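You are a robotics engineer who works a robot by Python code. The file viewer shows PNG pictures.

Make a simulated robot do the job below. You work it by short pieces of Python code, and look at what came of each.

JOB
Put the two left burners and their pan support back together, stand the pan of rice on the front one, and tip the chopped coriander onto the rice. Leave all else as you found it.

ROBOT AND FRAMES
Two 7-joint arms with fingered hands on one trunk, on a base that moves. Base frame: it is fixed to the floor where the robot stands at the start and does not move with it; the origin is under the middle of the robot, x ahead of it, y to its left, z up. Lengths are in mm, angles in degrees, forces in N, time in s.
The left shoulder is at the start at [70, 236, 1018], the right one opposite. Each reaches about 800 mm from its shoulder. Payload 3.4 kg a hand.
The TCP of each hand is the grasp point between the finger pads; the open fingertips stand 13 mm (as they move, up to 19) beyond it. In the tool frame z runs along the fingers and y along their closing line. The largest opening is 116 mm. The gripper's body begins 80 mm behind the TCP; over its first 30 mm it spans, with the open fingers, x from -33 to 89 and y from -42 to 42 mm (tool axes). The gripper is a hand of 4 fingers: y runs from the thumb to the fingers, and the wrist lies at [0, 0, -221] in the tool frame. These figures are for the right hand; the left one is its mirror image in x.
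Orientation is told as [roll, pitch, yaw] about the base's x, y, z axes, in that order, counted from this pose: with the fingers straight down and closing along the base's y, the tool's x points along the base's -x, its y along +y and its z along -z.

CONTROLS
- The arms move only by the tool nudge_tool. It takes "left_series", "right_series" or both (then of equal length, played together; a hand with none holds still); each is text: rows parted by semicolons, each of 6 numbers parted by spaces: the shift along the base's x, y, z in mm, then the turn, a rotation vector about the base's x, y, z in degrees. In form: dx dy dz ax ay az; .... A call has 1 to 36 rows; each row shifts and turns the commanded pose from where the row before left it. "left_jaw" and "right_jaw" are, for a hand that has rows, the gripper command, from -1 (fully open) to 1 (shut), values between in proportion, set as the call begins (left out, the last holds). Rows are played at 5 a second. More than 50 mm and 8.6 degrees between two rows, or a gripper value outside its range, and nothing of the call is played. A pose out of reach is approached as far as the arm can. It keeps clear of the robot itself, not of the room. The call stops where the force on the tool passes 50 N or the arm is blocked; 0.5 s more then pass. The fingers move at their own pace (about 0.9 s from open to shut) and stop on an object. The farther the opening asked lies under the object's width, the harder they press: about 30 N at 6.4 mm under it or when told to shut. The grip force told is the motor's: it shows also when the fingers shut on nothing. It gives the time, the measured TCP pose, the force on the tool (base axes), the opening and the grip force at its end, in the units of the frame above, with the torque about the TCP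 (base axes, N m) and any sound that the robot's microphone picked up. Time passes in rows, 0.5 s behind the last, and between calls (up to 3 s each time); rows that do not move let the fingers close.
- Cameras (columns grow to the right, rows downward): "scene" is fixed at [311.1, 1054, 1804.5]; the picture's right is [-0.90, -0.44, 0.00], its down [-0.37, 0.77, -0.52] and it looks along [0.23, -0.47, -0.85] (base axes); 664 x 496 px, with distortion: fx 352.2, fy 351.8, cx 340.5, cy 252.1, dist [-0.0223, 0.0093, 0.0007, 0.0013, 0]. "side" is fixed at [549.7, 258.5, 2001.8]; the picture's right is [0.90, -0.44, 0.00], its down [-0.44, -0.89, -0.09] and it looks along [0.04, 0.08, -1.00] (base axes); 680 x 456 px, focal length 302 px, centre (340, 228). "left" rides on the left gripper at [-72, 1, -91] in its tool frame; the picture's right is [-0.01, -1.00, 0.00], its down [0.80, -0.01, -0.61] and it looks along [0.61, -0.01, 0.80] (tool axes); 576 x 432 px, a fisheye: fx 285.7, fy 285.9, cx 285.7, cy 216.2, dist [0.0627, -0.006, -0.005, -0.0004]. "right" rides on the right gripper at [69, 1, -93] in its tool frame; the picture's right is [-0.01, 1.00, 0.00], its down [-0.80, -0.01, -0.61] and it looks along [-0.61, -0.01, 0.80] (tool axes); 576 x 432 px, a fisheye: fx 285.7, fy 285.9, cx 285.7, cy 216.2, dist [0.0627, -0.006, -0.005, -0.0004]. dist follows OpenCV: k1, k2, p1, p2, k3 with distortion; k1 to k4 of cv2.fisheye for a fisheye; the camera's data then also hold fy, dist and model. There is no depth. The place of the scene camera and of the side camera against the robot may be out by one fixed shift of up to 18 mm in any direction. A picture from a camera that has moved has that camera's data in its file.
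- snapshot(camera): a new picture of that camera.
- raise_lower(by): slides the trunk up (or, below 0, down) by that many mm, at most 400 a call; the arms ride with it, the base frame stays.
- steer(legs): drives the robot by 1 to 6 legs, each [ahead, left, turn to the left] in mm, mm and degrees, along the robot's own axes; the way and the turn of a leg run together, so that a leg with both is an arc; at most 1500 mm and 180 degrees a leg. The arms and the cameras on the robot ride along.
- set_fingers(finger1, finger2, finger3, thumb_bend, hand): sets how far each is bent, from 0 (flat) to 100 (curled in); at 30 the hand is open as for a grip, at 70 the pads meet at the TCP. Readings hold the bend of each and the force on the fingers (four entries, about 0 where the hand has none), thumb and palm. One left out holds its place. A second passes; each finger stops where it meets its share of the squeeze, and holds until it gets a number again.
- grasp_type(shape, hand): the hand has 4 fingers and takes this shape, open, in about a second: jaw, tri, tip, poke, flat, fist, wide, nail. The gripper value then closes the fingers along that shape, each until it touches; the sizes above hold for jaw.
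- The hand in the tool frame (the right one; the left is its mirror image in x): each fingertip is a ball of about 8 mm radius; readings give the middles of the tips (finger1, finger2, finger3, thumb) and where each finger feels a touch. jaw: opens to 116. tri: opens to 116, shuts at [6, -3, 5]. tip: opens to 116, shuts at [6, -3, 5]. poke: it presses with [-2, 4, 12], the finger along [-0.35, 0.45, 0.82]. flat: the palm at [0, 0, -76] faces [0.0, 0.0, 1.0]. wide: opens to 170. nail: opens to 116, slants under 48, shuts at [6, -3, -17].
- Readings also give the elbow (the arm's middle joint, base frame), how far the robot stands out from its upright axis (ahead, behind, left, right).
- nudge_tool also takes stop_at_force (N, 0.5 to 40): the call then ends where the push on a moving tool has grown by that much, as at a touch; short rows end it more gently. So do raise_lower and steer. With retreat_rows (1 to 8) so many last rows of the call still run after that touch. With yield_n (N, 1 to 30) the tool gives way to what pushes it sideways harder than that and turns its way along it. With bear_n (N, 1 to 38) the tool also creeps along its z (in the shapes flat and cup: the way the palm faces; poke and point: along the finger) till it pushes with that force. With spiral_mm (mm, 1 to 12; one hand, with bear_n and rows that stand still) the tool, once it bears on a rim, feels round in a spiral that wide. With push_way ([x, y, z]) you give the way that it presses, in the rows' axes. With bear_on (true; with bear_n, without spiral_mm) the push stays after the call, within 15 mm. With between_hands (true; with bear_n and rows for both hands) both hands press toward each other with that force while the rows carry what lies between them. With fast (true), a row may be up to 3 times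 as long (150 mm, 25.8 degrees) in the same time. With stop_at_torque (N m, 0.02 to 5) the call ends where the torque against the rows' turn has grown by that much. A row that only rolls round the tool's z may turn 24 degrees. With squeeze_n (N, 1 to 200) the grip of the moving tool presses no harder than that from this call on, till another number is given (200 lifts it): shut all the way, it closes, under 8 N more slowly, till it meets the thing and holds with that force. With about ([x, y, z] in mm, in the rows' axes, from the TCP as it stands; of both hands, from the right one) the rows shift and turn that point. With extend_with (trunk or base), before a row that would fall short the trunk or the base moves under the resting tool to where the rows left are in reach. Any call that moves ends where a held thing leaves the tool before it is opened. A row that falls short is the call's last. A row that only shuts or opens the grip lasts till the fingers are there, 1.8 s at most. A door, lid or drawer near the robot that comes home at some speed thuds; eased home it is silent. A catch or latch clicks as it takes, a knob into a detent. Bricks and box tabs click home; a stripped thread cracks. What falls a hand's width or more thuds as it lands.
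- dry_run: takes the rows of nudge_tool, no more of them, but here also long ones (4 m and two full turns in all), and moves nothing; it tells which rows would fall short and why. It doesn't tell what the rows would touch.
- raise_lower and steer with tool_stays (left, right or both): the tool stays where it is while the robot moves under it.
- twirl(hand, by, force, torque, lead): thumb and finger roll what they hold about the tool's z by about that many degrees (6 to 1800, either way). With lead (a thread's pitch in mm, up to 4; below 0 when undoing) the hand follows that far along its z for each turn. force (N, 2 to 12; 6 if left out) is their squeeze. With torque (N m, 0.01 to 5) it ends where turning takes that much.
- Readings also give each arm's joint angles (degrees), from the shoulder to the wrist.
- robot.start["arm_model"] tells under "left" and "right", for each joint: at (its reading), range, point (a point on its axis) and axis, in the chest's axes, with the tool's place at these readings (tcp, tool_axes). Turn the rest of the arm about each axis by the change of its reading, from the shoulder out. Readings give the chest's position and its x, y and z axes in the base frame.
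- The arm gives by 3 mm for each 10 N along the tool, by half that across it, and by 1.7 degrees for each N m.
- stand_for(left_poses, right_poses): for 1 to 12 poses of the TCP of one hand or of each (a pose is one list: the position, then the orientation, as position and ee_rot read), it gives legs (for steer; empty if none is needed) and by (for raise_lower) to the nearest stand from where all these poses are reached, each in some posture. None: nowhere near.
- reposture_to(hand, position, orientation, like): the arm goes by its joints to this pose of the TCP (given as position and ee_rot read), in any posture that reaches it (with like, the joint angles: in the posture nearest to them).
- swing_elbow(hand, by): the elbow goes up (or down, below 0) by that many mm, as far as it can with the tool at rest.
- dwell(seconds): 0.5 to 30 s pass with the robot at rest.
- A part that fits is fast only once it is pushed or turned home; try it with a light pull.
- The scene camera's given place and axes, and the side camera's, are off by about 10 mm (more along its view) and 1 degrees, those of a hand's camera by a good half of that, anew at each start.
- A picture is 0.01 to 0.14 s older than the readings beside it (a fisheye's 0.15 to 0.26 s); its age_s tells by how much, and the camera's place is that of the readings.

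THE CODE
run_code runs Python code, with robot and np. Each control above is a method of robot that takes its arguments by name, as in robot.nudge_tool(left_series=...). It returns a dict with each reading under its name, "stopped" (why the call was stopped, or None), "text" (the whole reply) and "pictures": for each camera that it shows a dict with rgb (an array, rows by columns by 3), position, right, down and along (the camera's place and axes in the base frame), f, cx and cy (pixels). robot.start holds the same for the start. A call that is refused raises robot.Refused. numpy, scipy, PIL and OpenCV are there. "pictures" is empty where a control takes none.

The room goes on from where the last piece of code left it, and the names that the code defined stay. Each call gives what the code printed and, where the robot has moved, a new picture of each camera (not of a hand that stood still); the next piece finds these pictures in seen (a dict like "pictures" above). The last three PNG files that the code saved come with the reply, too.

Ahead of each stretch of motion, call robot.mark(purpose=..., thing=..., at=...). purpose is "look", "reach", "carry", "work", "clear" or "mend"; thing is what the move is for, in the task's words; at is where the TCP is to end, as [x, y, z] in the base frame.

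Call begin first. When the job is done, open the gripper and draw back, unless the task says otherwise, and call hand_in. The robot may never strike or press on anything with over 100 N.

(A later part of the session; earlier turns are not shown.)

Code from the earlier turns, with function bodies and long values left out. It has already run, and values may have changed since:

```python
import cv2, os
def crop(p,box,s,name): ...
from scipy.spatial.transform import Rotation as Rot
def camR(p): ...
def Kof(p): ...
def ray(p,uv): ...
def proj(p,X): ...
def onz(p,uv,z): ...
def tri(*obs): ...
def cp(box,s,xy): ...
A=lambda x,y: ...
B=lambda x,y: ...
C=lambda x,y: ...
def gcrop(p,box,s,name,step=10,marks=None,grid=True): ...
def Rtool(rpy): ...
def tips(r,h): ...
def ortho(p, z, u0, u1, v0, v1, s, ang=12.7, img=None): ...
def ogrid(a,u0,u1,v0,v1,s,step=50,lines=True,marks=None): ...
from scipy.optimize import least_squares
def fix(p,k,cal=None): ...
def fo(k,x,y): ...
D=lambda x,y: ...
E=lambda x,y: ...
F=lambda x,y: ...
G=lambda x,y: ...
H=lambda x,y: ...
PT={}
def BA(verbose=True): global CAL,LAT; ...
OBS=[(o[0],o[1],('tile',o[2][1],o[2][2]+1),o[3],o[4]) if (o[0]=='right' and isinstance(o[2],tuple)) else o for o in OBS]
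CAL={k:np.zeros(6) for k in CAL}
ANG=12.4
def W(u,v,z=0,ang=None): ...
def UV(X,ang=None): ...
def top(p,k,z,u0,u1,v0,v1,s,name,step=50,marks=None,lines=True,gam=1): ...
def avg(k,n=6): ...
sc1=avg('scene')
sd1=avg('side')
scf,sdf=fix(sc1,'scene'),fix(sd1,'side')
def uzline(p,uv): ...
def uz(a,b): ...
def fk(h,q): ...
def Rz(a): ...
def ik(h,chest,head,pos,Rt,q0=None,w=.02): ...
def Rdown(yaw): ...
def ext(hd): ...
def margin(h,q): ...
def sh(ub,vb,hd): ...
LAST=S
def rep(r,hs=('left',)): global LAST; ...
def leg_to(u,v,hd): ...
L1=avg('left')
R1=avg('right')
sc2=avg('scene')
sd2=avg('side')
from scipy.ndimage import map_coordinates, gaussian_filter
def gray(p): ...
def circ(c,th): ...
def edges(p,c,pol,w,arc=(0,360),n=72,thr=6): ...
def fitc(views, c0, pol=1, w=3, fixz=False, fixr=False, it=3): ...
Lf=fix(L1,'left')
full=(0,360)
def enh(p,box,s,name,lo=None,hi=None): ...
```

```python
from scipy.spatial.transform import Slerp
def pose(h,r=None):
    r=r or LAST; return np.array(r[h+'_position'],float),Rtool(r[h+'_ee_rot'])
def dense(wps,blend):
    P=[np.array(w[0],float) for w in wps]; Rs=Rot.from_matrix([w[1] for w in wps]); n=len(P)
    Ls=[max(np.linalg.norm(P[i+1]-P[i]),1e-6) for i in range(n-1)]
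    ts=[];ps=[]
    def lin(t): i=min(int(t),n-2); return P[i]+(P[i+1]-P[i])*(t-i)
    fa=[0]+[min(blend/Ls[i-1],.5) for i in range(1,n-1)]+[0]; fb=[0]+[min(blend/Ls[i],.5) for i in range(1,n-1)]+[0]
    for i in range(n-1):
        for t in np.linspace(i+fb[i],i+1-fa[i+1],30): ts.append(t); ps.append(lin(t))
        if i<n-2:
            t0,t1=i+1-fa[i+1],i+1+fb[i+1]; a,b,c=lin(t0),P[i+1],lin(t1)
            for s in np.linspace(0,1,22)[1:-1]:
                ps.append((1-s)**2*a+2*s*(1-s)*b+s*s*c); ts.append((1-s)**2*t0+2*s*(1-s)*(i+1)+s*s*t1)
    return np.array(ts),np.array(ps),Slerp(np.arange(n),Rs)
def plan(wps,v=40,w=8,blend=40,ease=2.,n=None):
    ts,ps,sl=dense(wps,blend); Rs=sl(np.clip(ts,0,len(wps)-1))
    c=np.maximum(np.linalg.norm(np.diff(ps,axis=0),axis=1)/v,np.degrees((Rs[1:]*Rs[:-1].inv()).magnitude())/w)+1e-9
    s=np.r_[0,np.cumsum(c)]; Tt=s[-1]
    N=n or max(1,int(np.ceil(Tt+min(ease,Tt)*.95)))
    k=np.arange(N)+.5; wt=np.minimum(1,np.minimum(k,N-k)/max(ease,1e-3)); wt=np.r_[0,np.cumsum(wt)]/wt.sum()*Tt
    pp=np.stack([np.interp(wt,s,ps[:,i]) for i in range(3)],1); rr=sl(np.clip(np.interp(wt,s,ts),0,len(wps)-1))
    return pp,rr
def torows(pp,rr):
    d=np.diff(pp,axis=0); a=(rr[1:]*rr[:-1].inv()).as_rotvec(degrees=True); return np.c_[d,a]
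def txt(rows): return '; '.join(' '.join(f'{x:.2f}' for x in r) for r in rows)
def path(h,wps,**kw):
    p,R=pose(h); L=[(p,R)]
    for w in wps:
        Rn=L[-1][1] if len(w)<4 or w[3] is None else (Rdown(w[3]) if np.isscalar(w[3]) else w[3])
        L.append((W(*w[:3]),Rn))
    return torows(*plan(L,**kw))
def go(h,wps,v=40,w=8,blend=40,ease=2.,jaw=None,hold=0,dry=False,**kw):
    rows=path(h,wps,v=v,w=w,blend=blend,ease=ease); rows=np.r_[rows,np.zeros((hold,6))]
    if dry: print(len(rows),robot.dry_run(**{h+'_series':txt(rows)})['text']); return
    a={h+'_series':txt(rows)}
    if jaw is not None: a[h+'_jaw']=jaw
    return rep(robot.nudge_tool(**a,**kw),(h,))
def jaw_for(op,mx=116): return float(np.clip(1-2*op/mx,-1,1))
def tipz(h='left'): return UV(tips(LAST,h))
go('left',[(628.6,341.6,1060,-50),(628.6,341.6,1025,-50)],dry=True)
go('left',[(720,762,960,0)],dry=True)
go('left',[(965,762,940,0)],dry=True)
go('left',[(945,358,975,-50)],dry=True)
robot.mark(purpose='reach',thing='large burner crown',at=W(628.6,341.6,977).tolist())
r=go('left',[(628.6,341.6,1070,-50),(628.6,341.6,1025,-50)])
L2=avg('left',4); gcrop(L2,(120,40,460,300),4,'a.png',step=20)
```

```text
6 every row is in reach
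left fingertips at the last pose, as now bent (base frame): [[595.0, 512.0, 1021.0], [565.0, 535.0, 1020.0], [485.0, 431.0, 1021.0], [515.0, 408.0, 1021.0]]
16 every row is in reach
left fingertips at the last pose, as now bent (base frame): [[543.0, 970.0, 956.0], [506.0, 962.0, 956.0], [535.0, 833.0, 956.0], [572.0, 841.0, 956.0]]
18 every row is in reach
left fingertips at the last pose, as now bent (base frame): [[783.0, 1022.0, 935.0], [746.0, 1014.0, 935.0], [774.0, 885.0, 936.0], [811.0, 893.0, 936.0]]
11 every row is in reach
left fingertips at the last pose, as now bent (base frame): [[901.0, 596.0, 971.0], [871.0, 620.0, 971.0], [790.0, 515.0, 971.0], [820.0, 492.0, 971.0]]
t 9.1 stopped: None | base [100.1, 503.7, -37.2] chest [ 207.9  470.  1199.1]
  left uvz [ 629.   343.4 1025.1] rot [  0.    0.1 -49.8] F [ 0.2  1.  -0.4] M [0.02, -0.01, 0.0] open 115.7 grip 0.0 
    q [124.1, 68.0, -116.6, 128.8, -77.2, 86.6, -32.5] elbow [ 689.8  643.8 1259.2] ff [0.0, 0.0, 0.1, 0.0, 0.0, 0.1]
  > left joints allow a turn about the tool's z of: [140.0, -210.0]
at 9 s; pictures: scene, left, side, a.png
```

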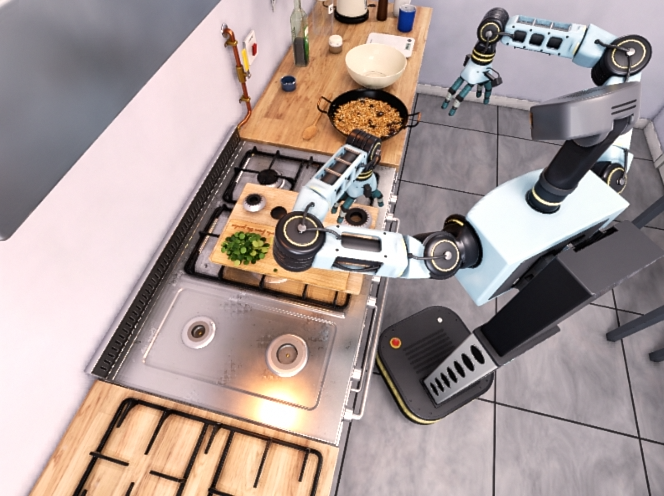

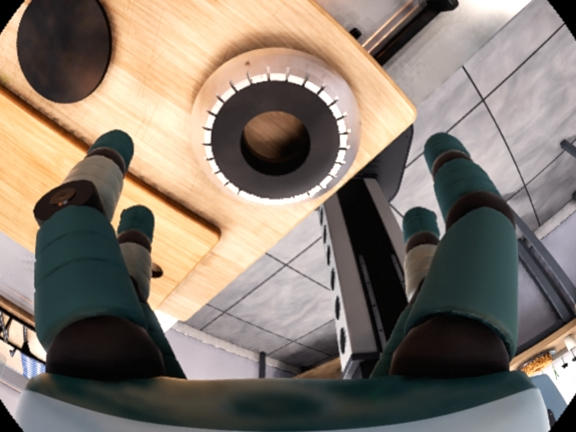

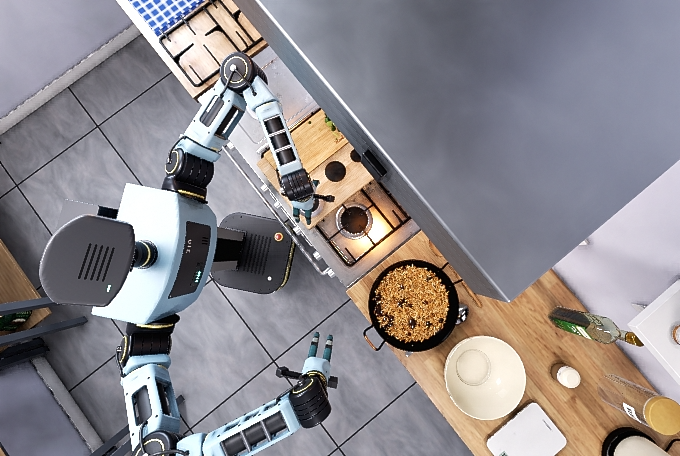

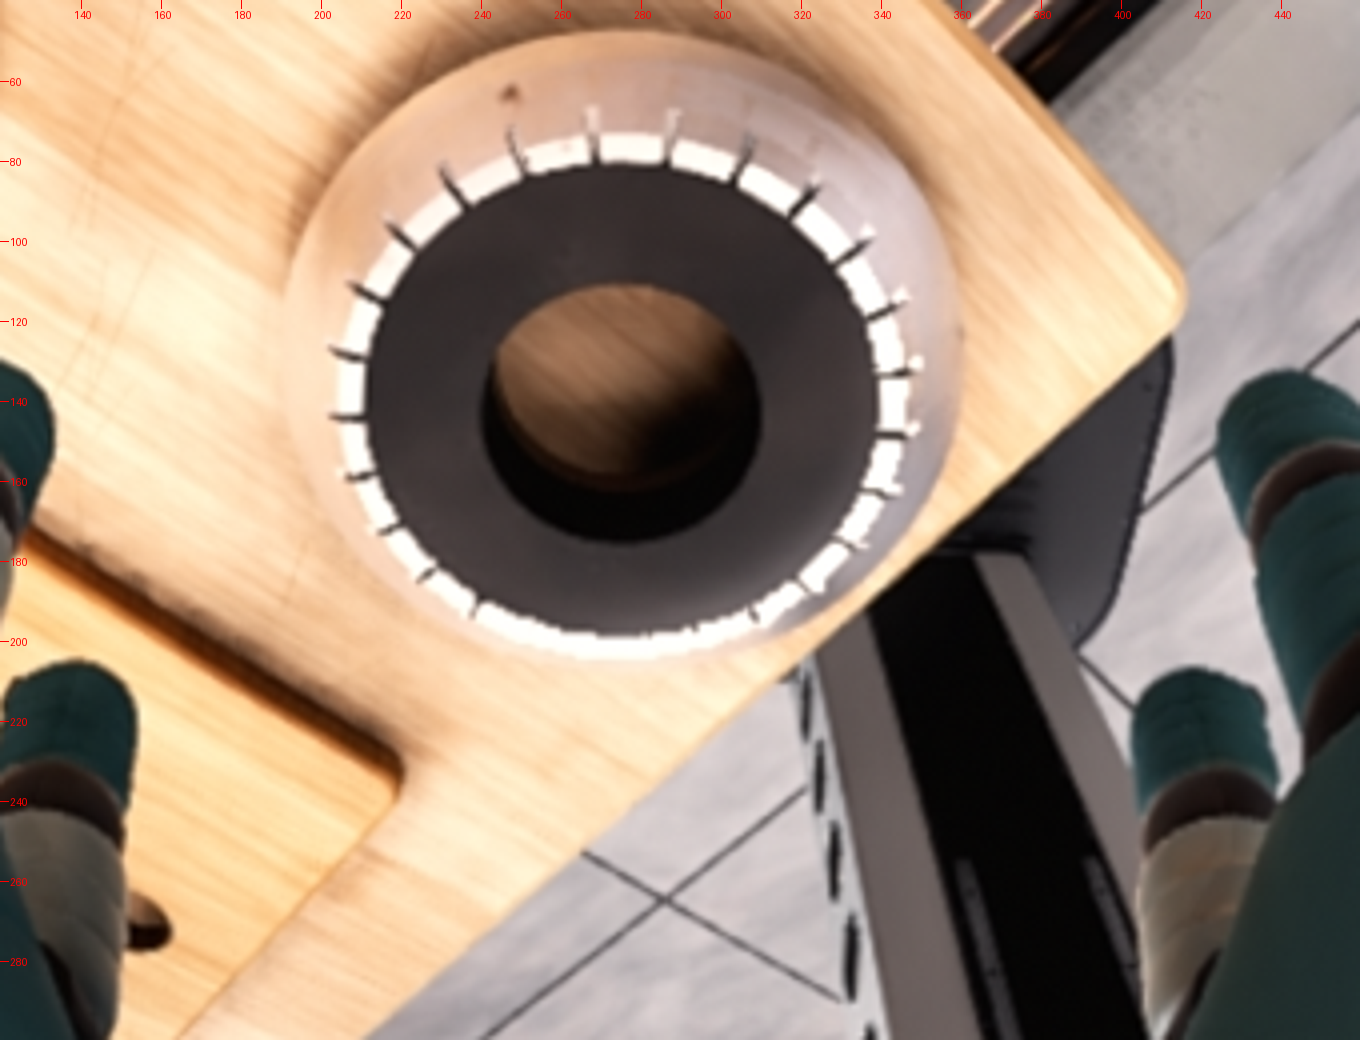

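```python
CO=[]; CIR={}; BIAS={k:0. for k in CAL}
def addc(name,c0,views,pol=1,w=2.5):
    if name not in CIR: CIR[name]=np.array(c0,float)
    for k,p,arc in views:
        c,res,n=fitc([(fix(p,k),arc)],CIR[name],pol,w,fixz=True)
        e=edges(fix(p,k),c,pol,1.5,arc,n=24); CO.append((k,p,name,e,pol)); print(name,k,c,res,len(e))
def addtiles(k,p,uvs):
    for uv in uvs:
        X=UV(onz(fix(p,k),uv,0)); i=round((X[0]-LAT[0])/LAT[3]); j=round((X[1]-LAT[1])/LAT[3]); print('tile',i,j,X[:2]-[LAT[0]+i*LAT[3],LAT[1]+j*LAT[3]])
        OBS.append((k,p,('tile',i,j),uv,.5))
def BA(verbose=True):
    global CAL,LAT
    names=sorted({o[2] for o in OBS if isinstance(o[2],str)}); cn=sorted({o[2] for o in CO}); ks=list(CAL)
    init=[PT[n] if n in PT else tri(*[(fix(o[1],o[0]),o[3]) for o in OBS if isinstance(o[2],str) and o[2]==n])[0] for n in names]
    pics={id(o[1]):(o[0],o[1]) for o in OBS+CO}; hp=[i for i,(k,p) in pics.items() if k in('left','right')]
    def loc(p,uv): return np.atleast_2d(ray(p,uv))@camR(p).T
    ol=[loc(o[1],o[3])[0] for o in OBS]; cl=[loc(o[1],o[3]) for o in CO]; Rp={i:camR(p) for i,(k,p) in pics.items()}
    x0=np.r_[np.concatenate([CAL[k] for k in ks]),LAT,[BIAS[k] for k in ks],np.ravel(init),np.ravel([CIR[n] for n in cn]),np.zeros(6*len(hp))]
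    a=32+3*len(names); b=a+4*len(cn); Ru=Rz(-ANG)
    def res(x,raw=False):
        cal={k:x[6*i:6*i+6] for i,k in enumerate(ks)}; lat=x[24:28]; bias=dict(zip(ks,x[28:32])); pts=x[32:a].reshape(-1,3); cs=x[a:b].reshape(-1,4); dp=x[b:].reshape(-1,6); r=[];cam={}
        for i,(k,p) in pics.items():
            c=cal[k]+(dp[hp.index(i)] if i in hp and any(o[1] is p and not isinstance(o[2],np.ndarray) for o in OBS+CO) else 0)
            cam[i]=(p['position']+c[:3]@Rp[i],cv2.Rodrigues(np.radians(c[3:]))[0].T@Rp[i])
        for (k,p,n,uv,s),l in zip(OBS,ol):
            if isinstance(n,str): X=pts[names.index(n)]
            elif isinstance(n,tuple): X=W(lat[0]+n[1]*lat[3],lat[1]+n[2]*lat[3],0,lat[2])
            else: X=n
            o,R=cam[id(p)]; d=R@(X-o); d=d/np.linalg.norm(d); r.append((d-l)*p['f']/(1 if raw else s))
        for (k,p,n,e,pol),l in zip(CO,cl):
            o,R=cam[id(p)]; o=Ru@o; d=l@R@Ru.T; c=cs[cn.index(n)]; X=o+d*((c[2]-o[2])/d[:,2])[:,None]
            r.append(((np.hypot(X[:,0]-c[0],X[:,1]-c[1])-c[3])*p['f']/np.linalg.norm(o-c[:3])-bias[k]*pol)/(1 if raw else .7))
        if raw: return r
        for k in ks: r.append(cal[k]/(np.array([12,12,15,1,1,1]) if k in('scene','side') else np.array([6,6,6,.6,.6,.6])))
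        r.append(x[28:32]/.3); r.append((dp/[.5,.5,.5,.08,.08,.08]).ravel())
        return np.concatenate(r)
    s=least_squares(res,x0,loss='soft_l1',f_scale=1.5,x_scale='jac',max_nfev=25)
    CAL={k:s.x[6*i:6*i+6] for i,k in enumerate(ks)}; LAT=s.x[24:28]
    for i,k in enumerate(ks): BIAS[k]=s.x[28+i]
    for i,n in enumerate(names): PT[n]=s.x[32+3*i:35+3*i]
    for i,n in enumerate(cn): CIR[n]=s.x[a+4*i:a+4*i+4]
    if verbose:
        for k in ks: print(k,CAL[k].round(2).tolist(),round(BIAS[k],2))
        print('lat',LAT.round(2).tolist())
        for n in names: print(n,UV(PT[n]),end='; ')
        print()
        for n in cn: print(n,CIR[n])
        for o,r in zip(OBS,res(s.x,True)):
            if np.linalg.norm(r)>2*o[4]: print('res',o[0],o[2],r)
addc('crownB',[628.6,341.6,978.8,33.8],[('left',L1,full),('left',L2,full),('scene',sc1,full),('side',sd1,full)])
addc('capB',[768.4,374.7,960.6,36.8],[('left',L1,(-120,90)),('left',L2,(40,200)),('scene',sc1,full),('side',sd1,full)])
addc('capS',[862.7,371.4,960.9,25.5],[('left',L1,full),('scene',sc1,full)])
addtiles('left',L1,[(276.2,261.5),(459.5,107)]); addtiles('left',L2,[(285.7,264.5),(483,99.5)]); addtiles('right',R1,[(295.5,76),(211,181.5),(102,111)])
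BA()
```

```text
crownB left [628.4 341.6 978.8  33.8] 0.1 24
crownB left [629.7 343.3 978.8  34. ] 0.1 24
crownB scene [630.8 342.1 978.8  33.8] 0.11 24
crownB side [629.9 341.8 978.8  33.5] 0.09 24
capB left [766.5 374.9 960.6  37.8] 0.11 24
capB left [769.1 375.6 960.6  38. ] 0.09 24
capB scene [769.6 374.2 960.6  37. ] 0.11 24
capB side [769.1 374.7 960.6  36.8] 0.1 24
capS left [862.1 371.4 960.9  25.5] 0.29 23
capS scene [864.5 371.3 960.9  25. ] 0.11 24
tile 0 2 [-3.1  2.1]
tile 0 0 [-6.5 -4.5]
tile 0 2 [-3.2  2.6]
tile 0 0 [-4.5 -0.6]
tile 1 0 [ 0.6 -6. ]
tile 1 -1 [ 4.7 -5.4]
tile 0 -1 [13.8 -4.9]
scene [-8.47, 1.88, -9.81, -0.17, 0.76, -0.16] -0.11
side [8.41, -5.83, 18.31, -0.03, -0.17, 0.08] -0.16
left [2.18, 9.2, 4.57, -0.37, 1.05, 0.05] -0.01
right [2.77, -3.1, 3.08, -0.26, 0.41, 0.23] 0.0
lat [-148.28, -121.38, 12.38, 659.09]
bFL [571.9 572.9 948.7]; bigcap [768.8 374.7 960.2]; bigcrown [630.6 342.2 978.2]; cFR [540.1  30.5 907.3]; estop [163.7  89.3 253. ]; ft1 [ 689.2 1046.6  947.2]; ft2 [ 602.4 1015.3  946.4]; hole [636.6 499.6 966.2]; jetF [717.9 760.4 887.3]; leaf [806.  565.3 967.6]; sbFR [610.4 425.6 962.1]; star [ 648.7 -191.   940.3]; star2 [ 728.9 -241.7  949.2]; star3 [ 689.2 -225.3  946.2]; wbtn [ 111.4 -146.6  250. ]; 
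capB [768.2 374.8 961.1  37.5]
capS [863.5 371.7 961.1  25.6]
crownB [629.7 342.4 978.3  33.9]
res right ('tile', 0, -1) [-1.  -0.5 -1. ]
at 9 s; pictures: none, as the robot has not moved
```

```python
def prof(p,uvs,c):
    # for edge points of a circle round the known axis c: best z and r
    d=np.atleast_2d(ray(p,uvs))
    def f(x):
        X=UV(p['position']+d*((x[0]-p['position'][2])/d[:,2])[:,None]); return np.hypot(X[:,0]-c[0],X[:,1]-c[1])-x[1]
    s=least_squares(f,[c[2],c[3]]); return s.x,s.fun
L2f=fix(L2,'left'); Lf=fix(L1,'left'); scf=fix(sc1,'scene'); sdf=fix(sd1,'side')
c=fitc([(L2f,full)],CIR['crownB'],1,2,fixz=True)[0]; print(c)
Q=lambda L:[cp((120,40),4,x) for x in L]
print('skirt',prof(L2f,Q([(630,30),(480,66),(370,152),(305,250),(283,350),(300,470),(780,62),(880,140),(945,255),(963,350),(950,460),(900,550)]),c))
print('rim',prof(L2f,Q([(630,132),(480,167),(385,250),(338,380),(360,500),(480,615),(630,659),(780,612),(880,505),(909,390),(865,255),(770,165)]),c))
print('hole top',prof(L2f,Q([(622,283),(482,410),(622,545),(762,412),(525,318),(720,318),(522,505),(722,505)]),c))
print('hole bottom',prof(L2f,Q([(622,474),(497,360),(530,437),(570,464),(680,462)]),c))
print('slot ends',prof(L2f,Q([(592,106),(676,109),(510,128),(443,163),(387,218),(348,284),(330,350),(750,132),(817,172),(870,228),(905,292),(920,362),(916,428)]),c))
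print('base F hole',fitc([(scf,full),(sdf,full)],[719,762,905,27],1,3))
print('base F outer',fitc([(scf,full),(sdf,full)],[719,762,900,55],-1,2))
print('base R hole',fitc([(scf,full)],[965,762,905,19],1,3,fixz=True))
top(sc1,'scene',903,660,1030,680,850,3,'a.png',step=10,lines=False)
```

```text
[630.  343.2 978.3  34. ]
skirt (array([968.8,  48. ]), array([ 0.7, -0.2, -1.2, -0.9, -0.5,  0.3,  1.2,  0.5, -0.3, -0.4,  0.3,  0.5]))
rim (array([978.1,  37.7]), array([-0.2, -0.3, -0.4, -0.2,  0.2, -0.8,  0.7, -0. , -0. ,  0.4,  0.2,  0.5]))
hole top (array([977.9,  18.6]), array([ 0.1, -0.4,  0.3, -0.1, -0.1,  0.3, -0.1,  0. ]))
hole bottom (array([956.1,  18.7]), array([-0.1, -0. ,  0.1,  0.1, -0.1]))
slot ends (array([974.3,  40.1]), array([ 0.1,  0.2, -0.3, -0.3, -0.5, -0.5, -0.4,  0.2,  0.3,  0.3,  0.4,  0.3,  0.3]))
base F hole (array([718.4, 759.1, 903.4,  27.3]), np.float64(0.09), [72, 72])
base F outer (array([716. , 759.5, 901.6,  53.1]), np.float64(0.18), [68, 70])
base R hole (array([964.8, 759.3, 905. ,  18.3]), np.float64(0.09), [72])
at 9 s; pictures: a.png
```

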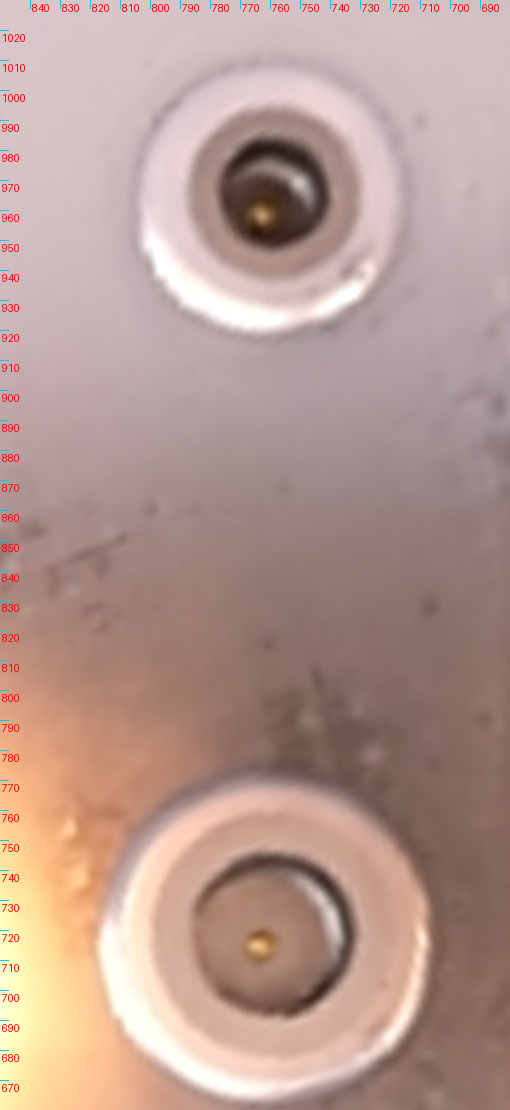

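```python
r=go('left',[(630,343.2,978.6)],v=25,jaw=jaw_for(106))
print(tipz(),r['left_fingertips'])
def grip(h,sq,jaw=1,n=3,**kw):
    r=rep(robot.nudge_tool(**{h+'_series':txt(np.zeros((n,6))),h+'_jaw':jaw},squeeze_n=sq,**kw),(h,)); print(tipz(h),r[h+'_fingertips']); return r
r=grip('left',12,n=2)
```

```text
t 10.4 stopped: None | base [100.1, 503.7, -37.2] chest [ 208.   470.2 1199.1]
  left uvz [629.6 344.  980.2] rot [  0.    0.2 -49.8] F [-0.3  0.4 -0.2] M [0.01, 0.02, 0.0] open 107.0 grip 0.1 
    q [118.3, 68.3, -119.6, 129.5, -84.1, 81.3, -31.9] elbow [ 693.9  640.7 1245.9] ff [0.0, 0.0, 0.0, 0.0, 0.0, 0.0]
  > left joints allow a turn about the tool's z of: [140.0, -200.0]
[[688.2 368.7 975. ]
 [663.5 398.4 975.7]
 [571.3 319.3 975.6]
 [595.8 289.9 975.1]] [[-19.0, 60.7, 5.1], [19.6, 61.0, 4.6], [18.7, -60.5, 4.7], [-19.6, -60.7, 5.0]]
t 12.5 stopped: None | base [100.1, 503.7, -37.1] chest [ 207.6  470.3 1199.1]
  left uvz [630.2 343.6 980.1] rot [  0.    0.1 -49.9] F [0.2 0.7 4.7] M [0.03, -0.03, -0.08] open 72.5 grip 4.9 
    q [118.4, 68.3, -119.5, 129.5, -84.0, 81.3, -31.9] elbow [ 694.4  638.9 1246.1] ff [3.0, 3.2, 2.8, 0.0, 3.0, 0.0]
  > left joints allow a turn about the tool's z of: [140.0, -200.0]
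[[676.6 358.6 975.6]
 [652.7 388.  976.1]
 [584.4 330.1 975.3]
 [608.6 300.9 976.1]] [[-18.4, 45.2, 4.5], [19.5, 45.8, 4.0], [19.1, -43.7, 4.8], [-18.8, -44.0, 4.0]]
at 13 s; pictures: scene, left, side
```

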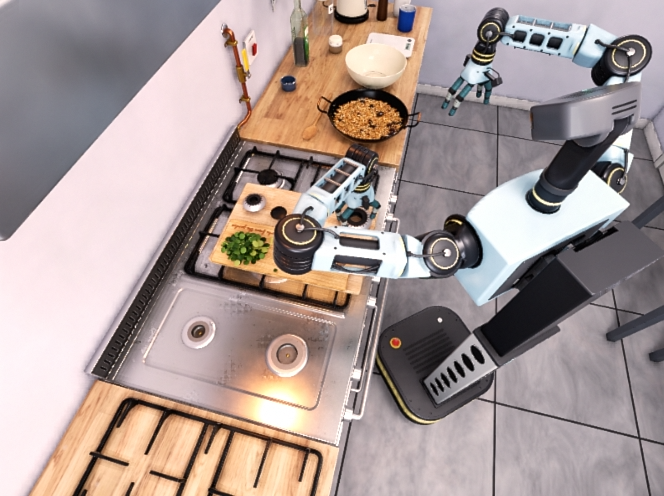

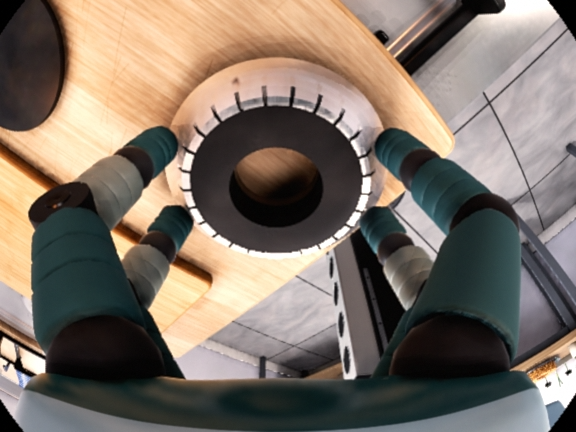

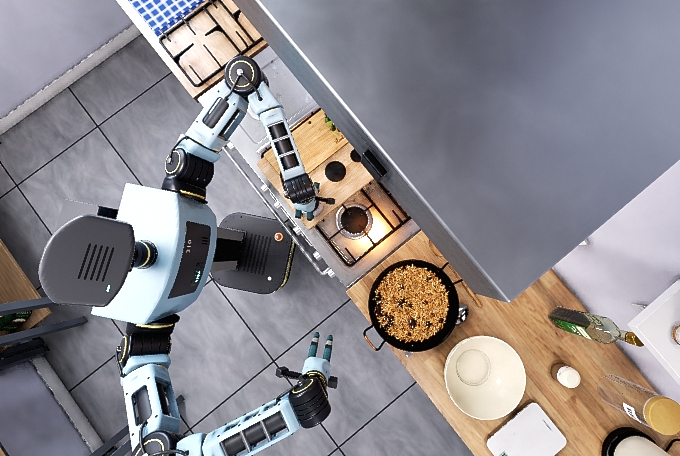

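```python
robot.mark(purpose='mend',thing='large burner crown',at=W(630,343.4,972.5).tolist())
r=rep(robot.nudge_tool(left_series='0 0 0 0 0 0; 0 0 -3 0 0 0; 0 0 -4.3 0 0 0',left_jaw=jaw_for(98)))
r=grip('left',12,n=2)
```

```text
t 14.8 stopped: None | base [100.1, 503.7, -37.1] chest [ 208.1  470.1 1199.1]
  left uvz [628.9 345.  971.5] rot [  0.    0.2 -49.8] F [ 1.1 -0.6  0.3] M [0.02, 0.01, 0.0] open 98.0 grip 0.1 
    q [117.3, 68.3, -120.1, 129.7, -85.3, 80.4, -31.6] elbow [ 693.4  637.7 1241.9] ff [0.1, 0.0, 0.1, 0.1, 0.0, 0.0]
  > left joints allow a turn about the tool's z of: [140.0, -200.0]
t 16.2 stopped: None | base [100.1, 503.7, -37.2] chest [ 208.1  470.1 1199.1]
  left uvz [628.8 345.  971.2] rot [  0.    0.2 -49.8] F [0.5 0.5 0.5] M [-0.01, 0.02, -0.02] open 82.8 grip 11.4 
    q [117.3, 68.3, -120.1, 129.7, -85.3, 80.4, -31.6] elbow [ 693.4  637.7 1241.9] ff [11.0, 10.7, 9.4, 0.0, 11.9, 0.0]
  > left joints allow a turn about the tool's z of: [140.0, -200.0]
[[680.3 363.1 965.7]
 [654.6 391.8 966.1]
 [578.3 327.6 966.7]
 [603.  298.4 967.7]] [[-19.5, 51.0, 5.4], [19.0, 49.9, 5.2], [19.2, -49.8, 4.6], [-19.0, -49.8, 3.4]]
at 16 s; pictures: scene, left, side
```

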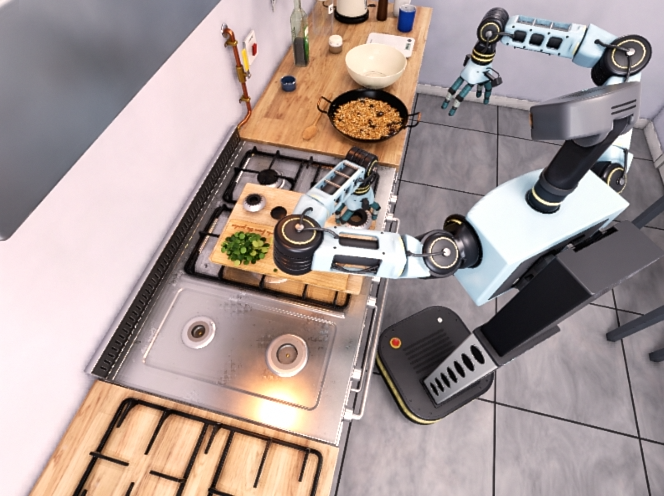

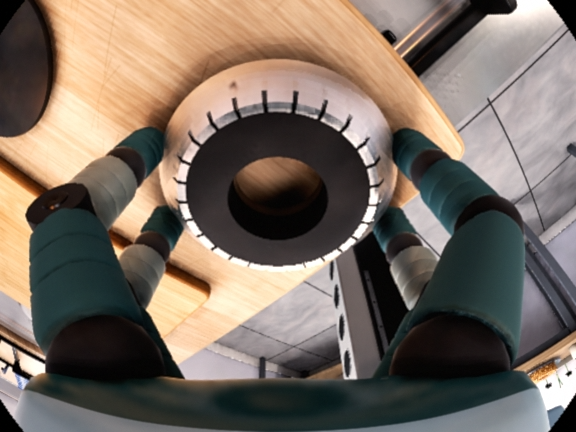

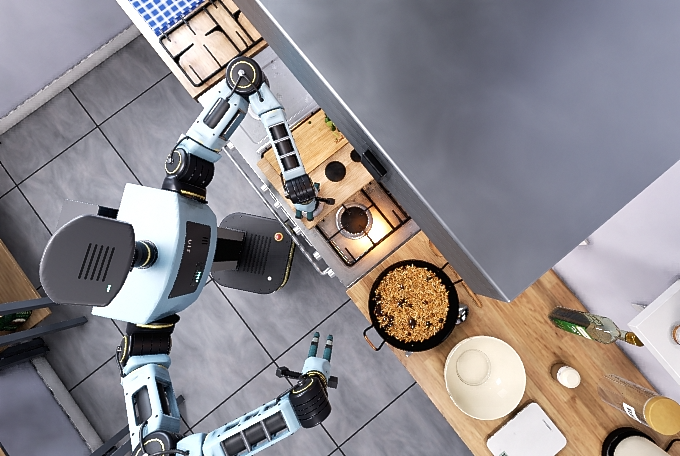

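```python
L3=seen['left']
robot.mark(purpose='carry',thing='large burner crown',at=W(718.4,759.1,910).tolist())
r=go('left',[(629,345,1025,-50),(690,520,1025,-20),(708,675,1000,5)],blend=35)
L4=avg('left',4); gcrop(L4,(0,0,420,300),3,'a.png',step=20)
```

```text
t 17.5 stopped: stopped in row 5 (left hand): the held thing left the tool; the commanded pose is now the measured one | base [100.1, 503.8, -37.1] chest [ 207.4  468.4 1198.9]
  left uvz [ 634.8  355.3 1013.8] rot [ -0.1  -0.1 -48.1] F [ 0.5 -0.7  0.1] M [0.03, -0.03, 0.01] open 23.5 grip 0.2 
    q [120.9, 72.6, -114.9, 130.8, -80.4, 87.6, -32.2] elbow [ 689.1  659.9 1239.6] ff [0.0, 0.0, 0.1, 0.1, 0.0, 0.0]
  > left joints allow a turn about the tool's z of: [140.0, -200.0]
  > stopped in row 5 (left hand): the held thing left the tool; the commanded pose is now the measured one
at 18 s; pictures: scene, left, side, a.png
```

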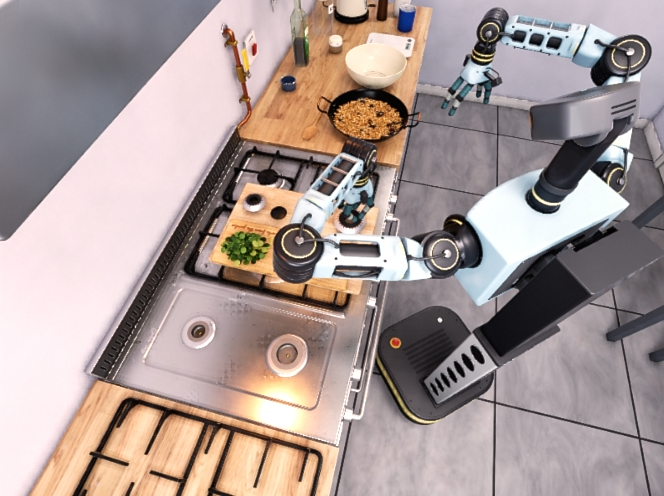

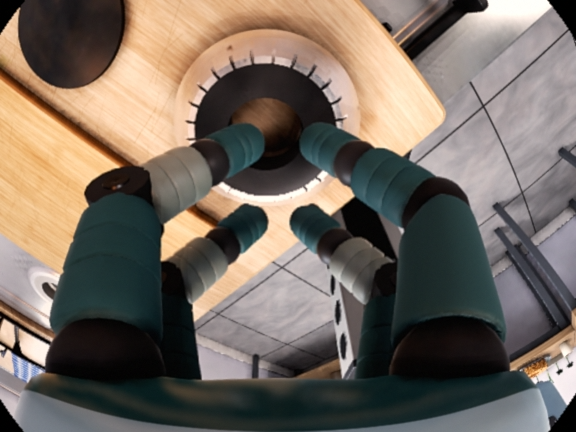

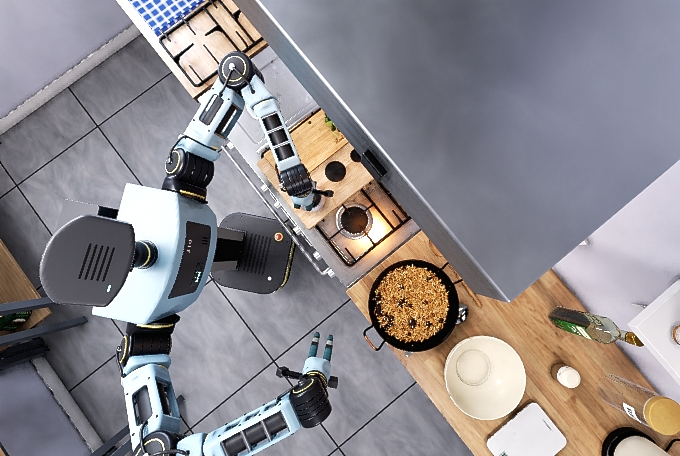

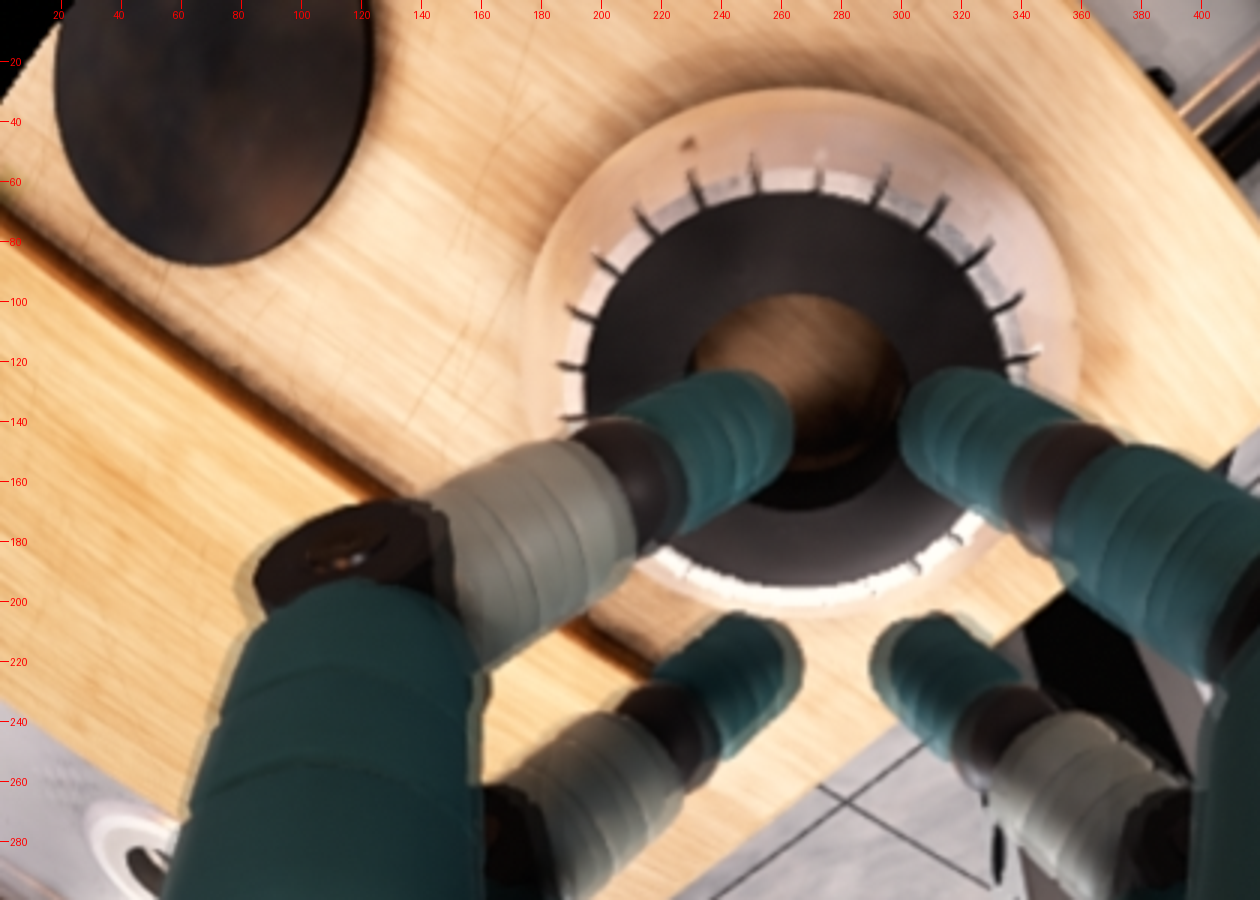

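```python
L4=avg('left',3); L4f=fix(L4,'left')
c4,res,n=fitc([(L4f,(-110,10)),(L4f,(95,165))],[630,343,978.3,34],1,5,fixz=True); print(c4,res,n)
print('held',fitc([(fix(L3,'left'),full)],[630,343,978.3,34],1,5,fixr=True))
print(LAST['left_opening'])
robot.mark(purpose='mend',thing='large burner crown',at=W(c4[0],c4[1],968).tolist())
r=go('left',[(c4[0],c4[1],1005,-50),(c4[0],c4[1],978,-50)],v=10,blend=15,jaw=jaw_for(104))
print(tipz())
r=rep(robot.nudge_tool(left_series=txt([[0,0,-2,0,0,0]]*8),stop_at_force=2.5)); print(tipz()); print(r['text'])
```

```text
[628.2 341.5 978.3  34.1] 0.48 [13, 6]
held (array([631.2, 341.5, 977.4,  34. ]), np.float64(0.15), [70])
23.5
t 20.2 stopped: None | base [100.1, 503.7, -37.1] chest [ 208.1  470.5 1198.5]
  left uvz [628.1 342.9 979.5] rot [ -0.1  -0.2 -50. ] F [0.8 1.2 1.8] M [0.06, -0.09, 0.04] open 103.0 grip 0.1 
    q [115.6, 68.7, -116.7, 129.8, -85.0, 82.0, -31.5] elbow [ 695.5  639.6 1242. ] ff [1.2, 0.6, 0.1, 0.0, 0.0, 0.1]
  > left joints allow a turn about the tool's z of: [140.0, -200.0]
[[686.5 367.5 975.2]
 [662.6 396.9 974.8]
 [570.2 319.2 974.9]
 [594.  289.5 976.2]]
t 22.6 stopped: stopped in row 8 (left hand): the force on the tool changed by as much as was asked; the commanded pose now lies on the row's line, as far along as the tool got | base [100.1, 503.7, -37.1] chest [ 208.   470.1 1198.4]
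  left uvz [628.1 341.5 968.7] rot [ -0.2  -0.2 -50. ] F [-0.5  0.4  0.6] M [0.04, -0.03, 0.01] open 103.3 grip 0.1 
    q [114.0, 68.6, -117.2, 129.8, -86.5, 80.7, -31.2] elbow [ 694.8  636.5 1237.7] ff [0.4, 0.6, 0.2, 0.0, 0.1, 0.0]
  > left joints allow a turn about the tool's z of: [140.0, -200.0]
  > stopped in row 8 (left hand): the force on the tool changed by as much as was asked; the commanded pose now lies on the row's line, as far along as the tool got
[[685.8 365.5 963.6]
 [662.1 395.2 963.5]
 [569.  317.2 964.3]
 [593.8 288.7 964.8]]
time: 22.6
left_position: [540.1, 468.4, 968.7]
left_ee_rot: [-0.2, -0.2, -37.6]
left_force: [-0.6, 0.3, 0.6]
left_moment: [0.05, -0.02, 0.01]
left_opening: 103.3
left_grasp_force: 0.1
left_shape: jaw
left_bend: [34.0, 34.0, 34.0, 35.0]
left_finger forces: [0.4, 0.6, 0.2, 0.0, 0.1, 0.0]
left_fingertips: [[-18.7, 59.7, 5.0], [19.3, 60.6, 4.9], [19.4, -60.9, 4.5], [-18.4, -60.2, 4.2]]
left_touch: [[-19.2, 60.3, 12.6], [18.8, 59.7, 11.6], -, -]
left_joint angles: [114.0, 68.6, -117.2, 129.8, -86.5, 80.7, -31.2]
left_elbow: [541.9, 770.8, 1237.7]
right_position: [379.4, 34.2, 1140.2]
right_ee_rot: [0.1, 0.0, -37.5]
right_force: [0.2, -0.1, 1.0]
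right_moment: [0.03, 0.01, -0.02]
right_opening: 115.8
right_grasp_force: 0.2
right_shape: jaw
right_bend: [30.0, 30.0, 30.0, 30.0]
right_finger forces: [0.0, 0.0, 0.0, 0.0, 0.1, 0.1]
right_fingertips: [[18.6, 65.8, 4.7], [-18.6, 66.2, 5.0], [-19.1, -66.1, 4.9], [19.0, -66.2, 4.7]]
right_joint angles: [136.6, 33.5, -128.2, 84.5, -52.1, 87.0, 126.9]
right_elbow: [70.9, 61.0, 1362.3]
left joints allow a turn about the tool's z of: [140.0, -200.0]
trunk travel left (down, up): [-706.0, 234.0]
robot x, y, heading: [100.1, 503.7, -37.1]
stands out: [558.0, 263.0, 551.0, 446.0]
chest position: [102.2, 503.8, 1198.4]
chest axes: [[0.7939, -0.6081, -0.0025], [0.6081, 0.7939, -0.0003], [0.0022, -0.0013, 1.0]]
stopped in row 8 (left hand): the force on the tool changed by as much as was asked; the commanded pose now lies on the row's line, as far along as the tool got
at 23 s; pictures: scene, left, side
```

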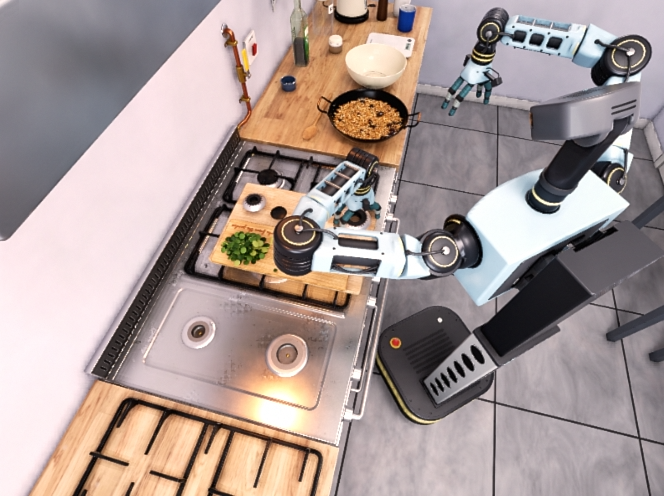

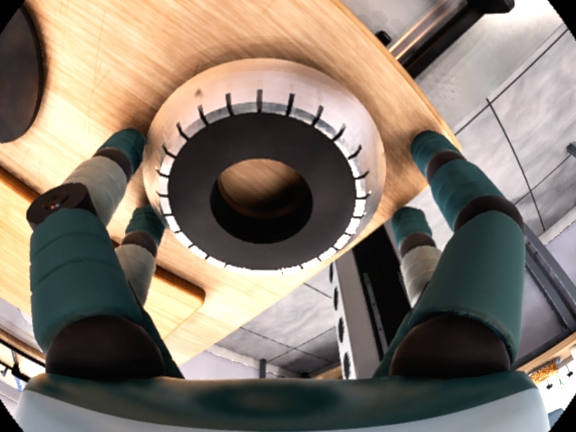

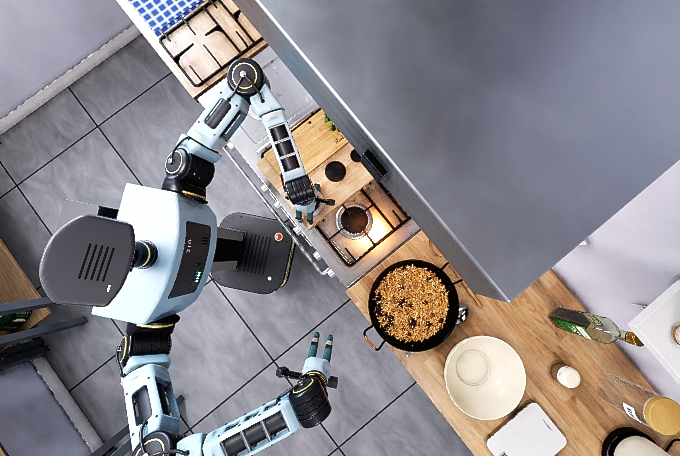

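```python
L5=avg('left',3); L5f=fix(L5,'left')
c5,res,n=fitc([(L5f,full)],[634,346,978.3,34],1,6,fixz=True); print(c5,res,n)
d=W(c5[0],c5[1],0)-W(*UV(LAST['left_position'])[:2],0); print(d)
r=rep(robot.nudge_tool(left_series=txt([[d[0]/2,d[1]/2,0.15,0,0,0]]*2+[[0]*6]*2),left_jaw=1,squeeze_n=7)); print(tipz(),r['left_fingertips'],r.get('left_touch'))
gcrop(avg('left',1),(100,30,460,300),3,'a.png',step=20)
robot.mark(purpose='carry',thing='large burner crown',at=W(718.4,759.1,910).tolist())
r=rep(robot.nudge_tool(left_series='0 0 4 0 0 0; 0 0 8 0 0 0; 0 0 8 0 0 0; 0 0 5 0 0 0')); print(tipz(),r['left_fingertips'],r.get('left_touch'))
```

```text
[634.6 343.3 978.3  33.7] 0.14 [72]
[6.  3.1 0. ]
t 24.0 stopped: None | base [100.1, 503.7, -37.2] chest [ 207.9  470.3 1198.5]
  left uvz [633.4 344.6 968.8] rot [ -0.2  -0.2 -50. ] F [0.3 0.6 3.5] M [0.07, -0.02, 0.0] open 81.4 grip 6.4 
    q [114.0, 69.4, -117.2, 129.2, -86.6, 80.9, -32.5] elbow [ 694.6  638.9 1235.7] ff [7.1, 7.4, 5.8, 0.0, 7.8, 0.0]
  > left joints allow a turn about the tool's z of: [140.0, -200.0]
[[685.5 362.6 964.8]
 [659.7 392.  965. ]
 [583.3 327.6 963.2]
 [608.3 299.7 964.6]] [[-19.7, 51.5, 3.9], [19.4, 50.6, 3.6], [19.2, -49.3, 5.7], [-18.3, -48.1, 4.4]] [[-15.8, 47.6, 3.5], [17.0, 46.8, 2.1], [17.1, -45.4, 4.7], [-17.2, -43.5, 1.9]]
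t 25.3 stopped: None | base [100.1, 503.7, -37.2] chest [ 208.3  470.1 1198.5]
  left uvz [634.4 344.4 992. ] rot [ -0.3  -0.3 -50. ] F [ 0.2  0.6 -0.2] M [0.03, -0.01, -0.03] open 81.4 grip 7.2 
    q [116.2, 70.1, -114.6, 129.3, -83.3, 84.3, -33.1] elbow [ 690.7  644.6 1240.4] ff [6.7, 7.1, 5.5, 0.0, 8.0, 0.0]
  > left joints allow a turn about the tool's z of: [130.0, -200.0]
[[685.1 362.7 986.6]
 [660.6 391.8 988. ]
 [584.2 327.4 986.5]
 [609.3 299.4 987.9]] [[-18.6, 50.6, 5.2], [19.4, 50.6, 3.6], [19.2, -49.3, 5.7], [-18.3, -48.1, 4.4]] [[-15.8, 46.3, 0.5], [16.7, 45.3, 1.1], [16.0, -43.7, 2.9], [-16.9, -41.9, 1.5]]
at 25 s; pictures: scene, left, side, a.png
```

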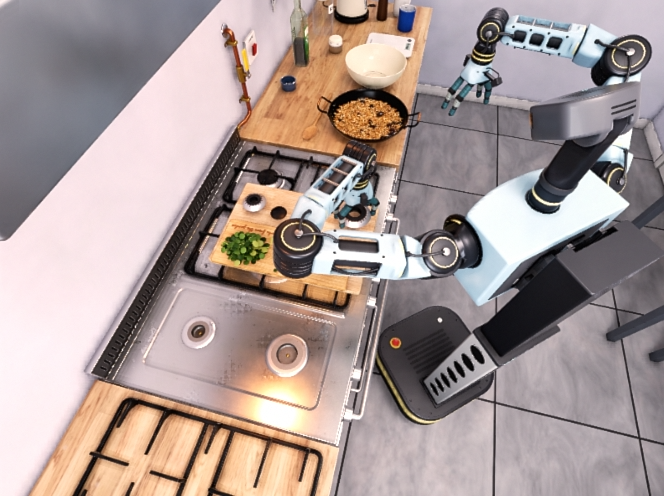

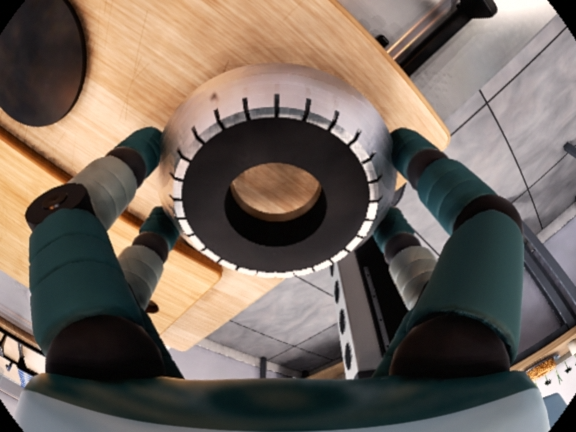

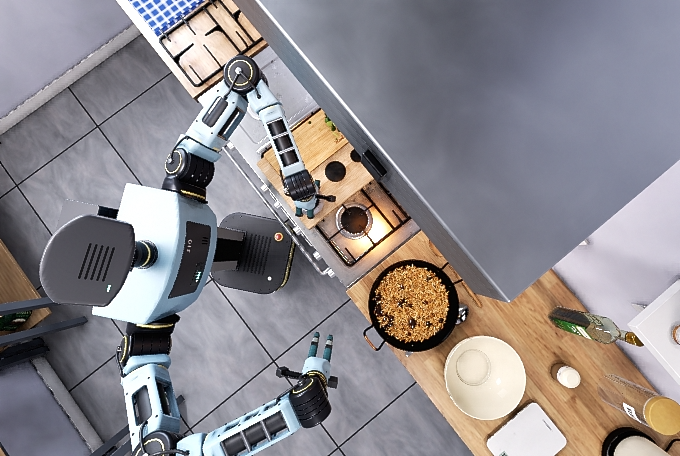

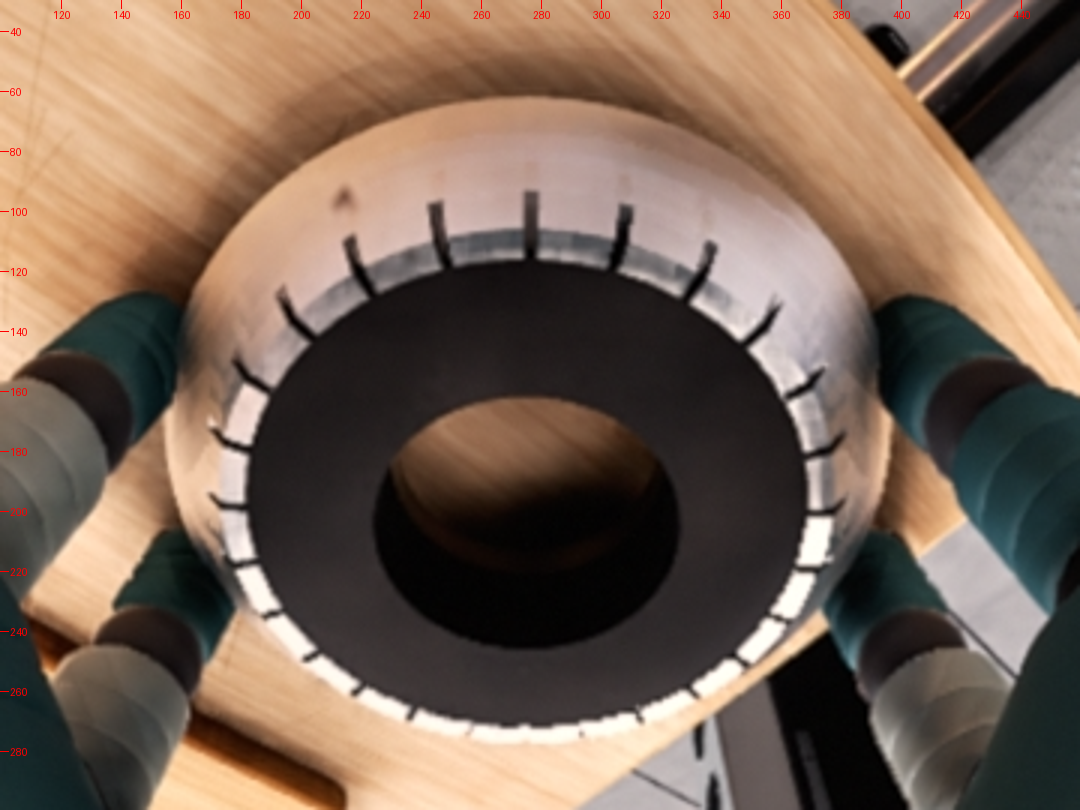

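```python
def inhand(p,h,r,R0_,zt,w=5,arcs=(full,)):
    pos=UV(r[h+'_position']); pf=fix(p,h)
    c,res,n=fitc([(pf,a) for a in arcs],[pos[0],pos[1],pos[2]-zt,R0_],1,w,fixr=True)
    P_,R_=pose(h,r); return R_.T@(W(*c[:3])-P_),res,n
print(inhand(seen['left'],'left',LAST,34,-10))
r=go('left',[(640,365,1020,-47),(690,520,1020,-20),(708,672,1000,5)],blend=35,v=35,ease=3)
print(r['left_fingertips'],r.get('left_touch'))
L6=avg('left',4); gcrop(L6,(0,0,420,300),3,'a.png',step=20); print(inhand(L6,'left',LAST,34,-10))
```

```text
(array([-1.3,  0.3, -9.8]), np.float64(0.2), [70])
t 28.5 stopped: None | base [100.1, 503.7, -37.1] chest [ 207.4  473.2 1195.5]
  left uvz [ 708.8  672.7 1001.4] rot [0.1 0.1 4.8] F [ 0.2 -0.6 -0.5] M [-0.03, 0.04, 0.02] open 82.6 grip 7.0 
    q [96.0, 140.2, -86.4, 130.4, -88.8, 98.6, -45.2] elbow [ 458.2  842.6 1177.1] ff [7.0, 7.4, 6.5, 0.0, 8.2, 0.0]
  > left joints allow a turn about the tool's z of: [120.0, -210.0]
[[-18.6, 50.6, 5.2], [19.4, 50.6, 3.6], [19.2, -49.3, 5.7], [-19.1, -47.7, 5.3]] [[-16.9, 45.3, 0.8], [17.4, 46.7, 1.1], [16.1, -43.8, 2.1], [-17.4, -43.7, 2.6]]
(array([-1.2,  0.3, -9.7]), np.float64(0.18), [70])
at 28 s; pictures: scene, left, side, a.png
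```

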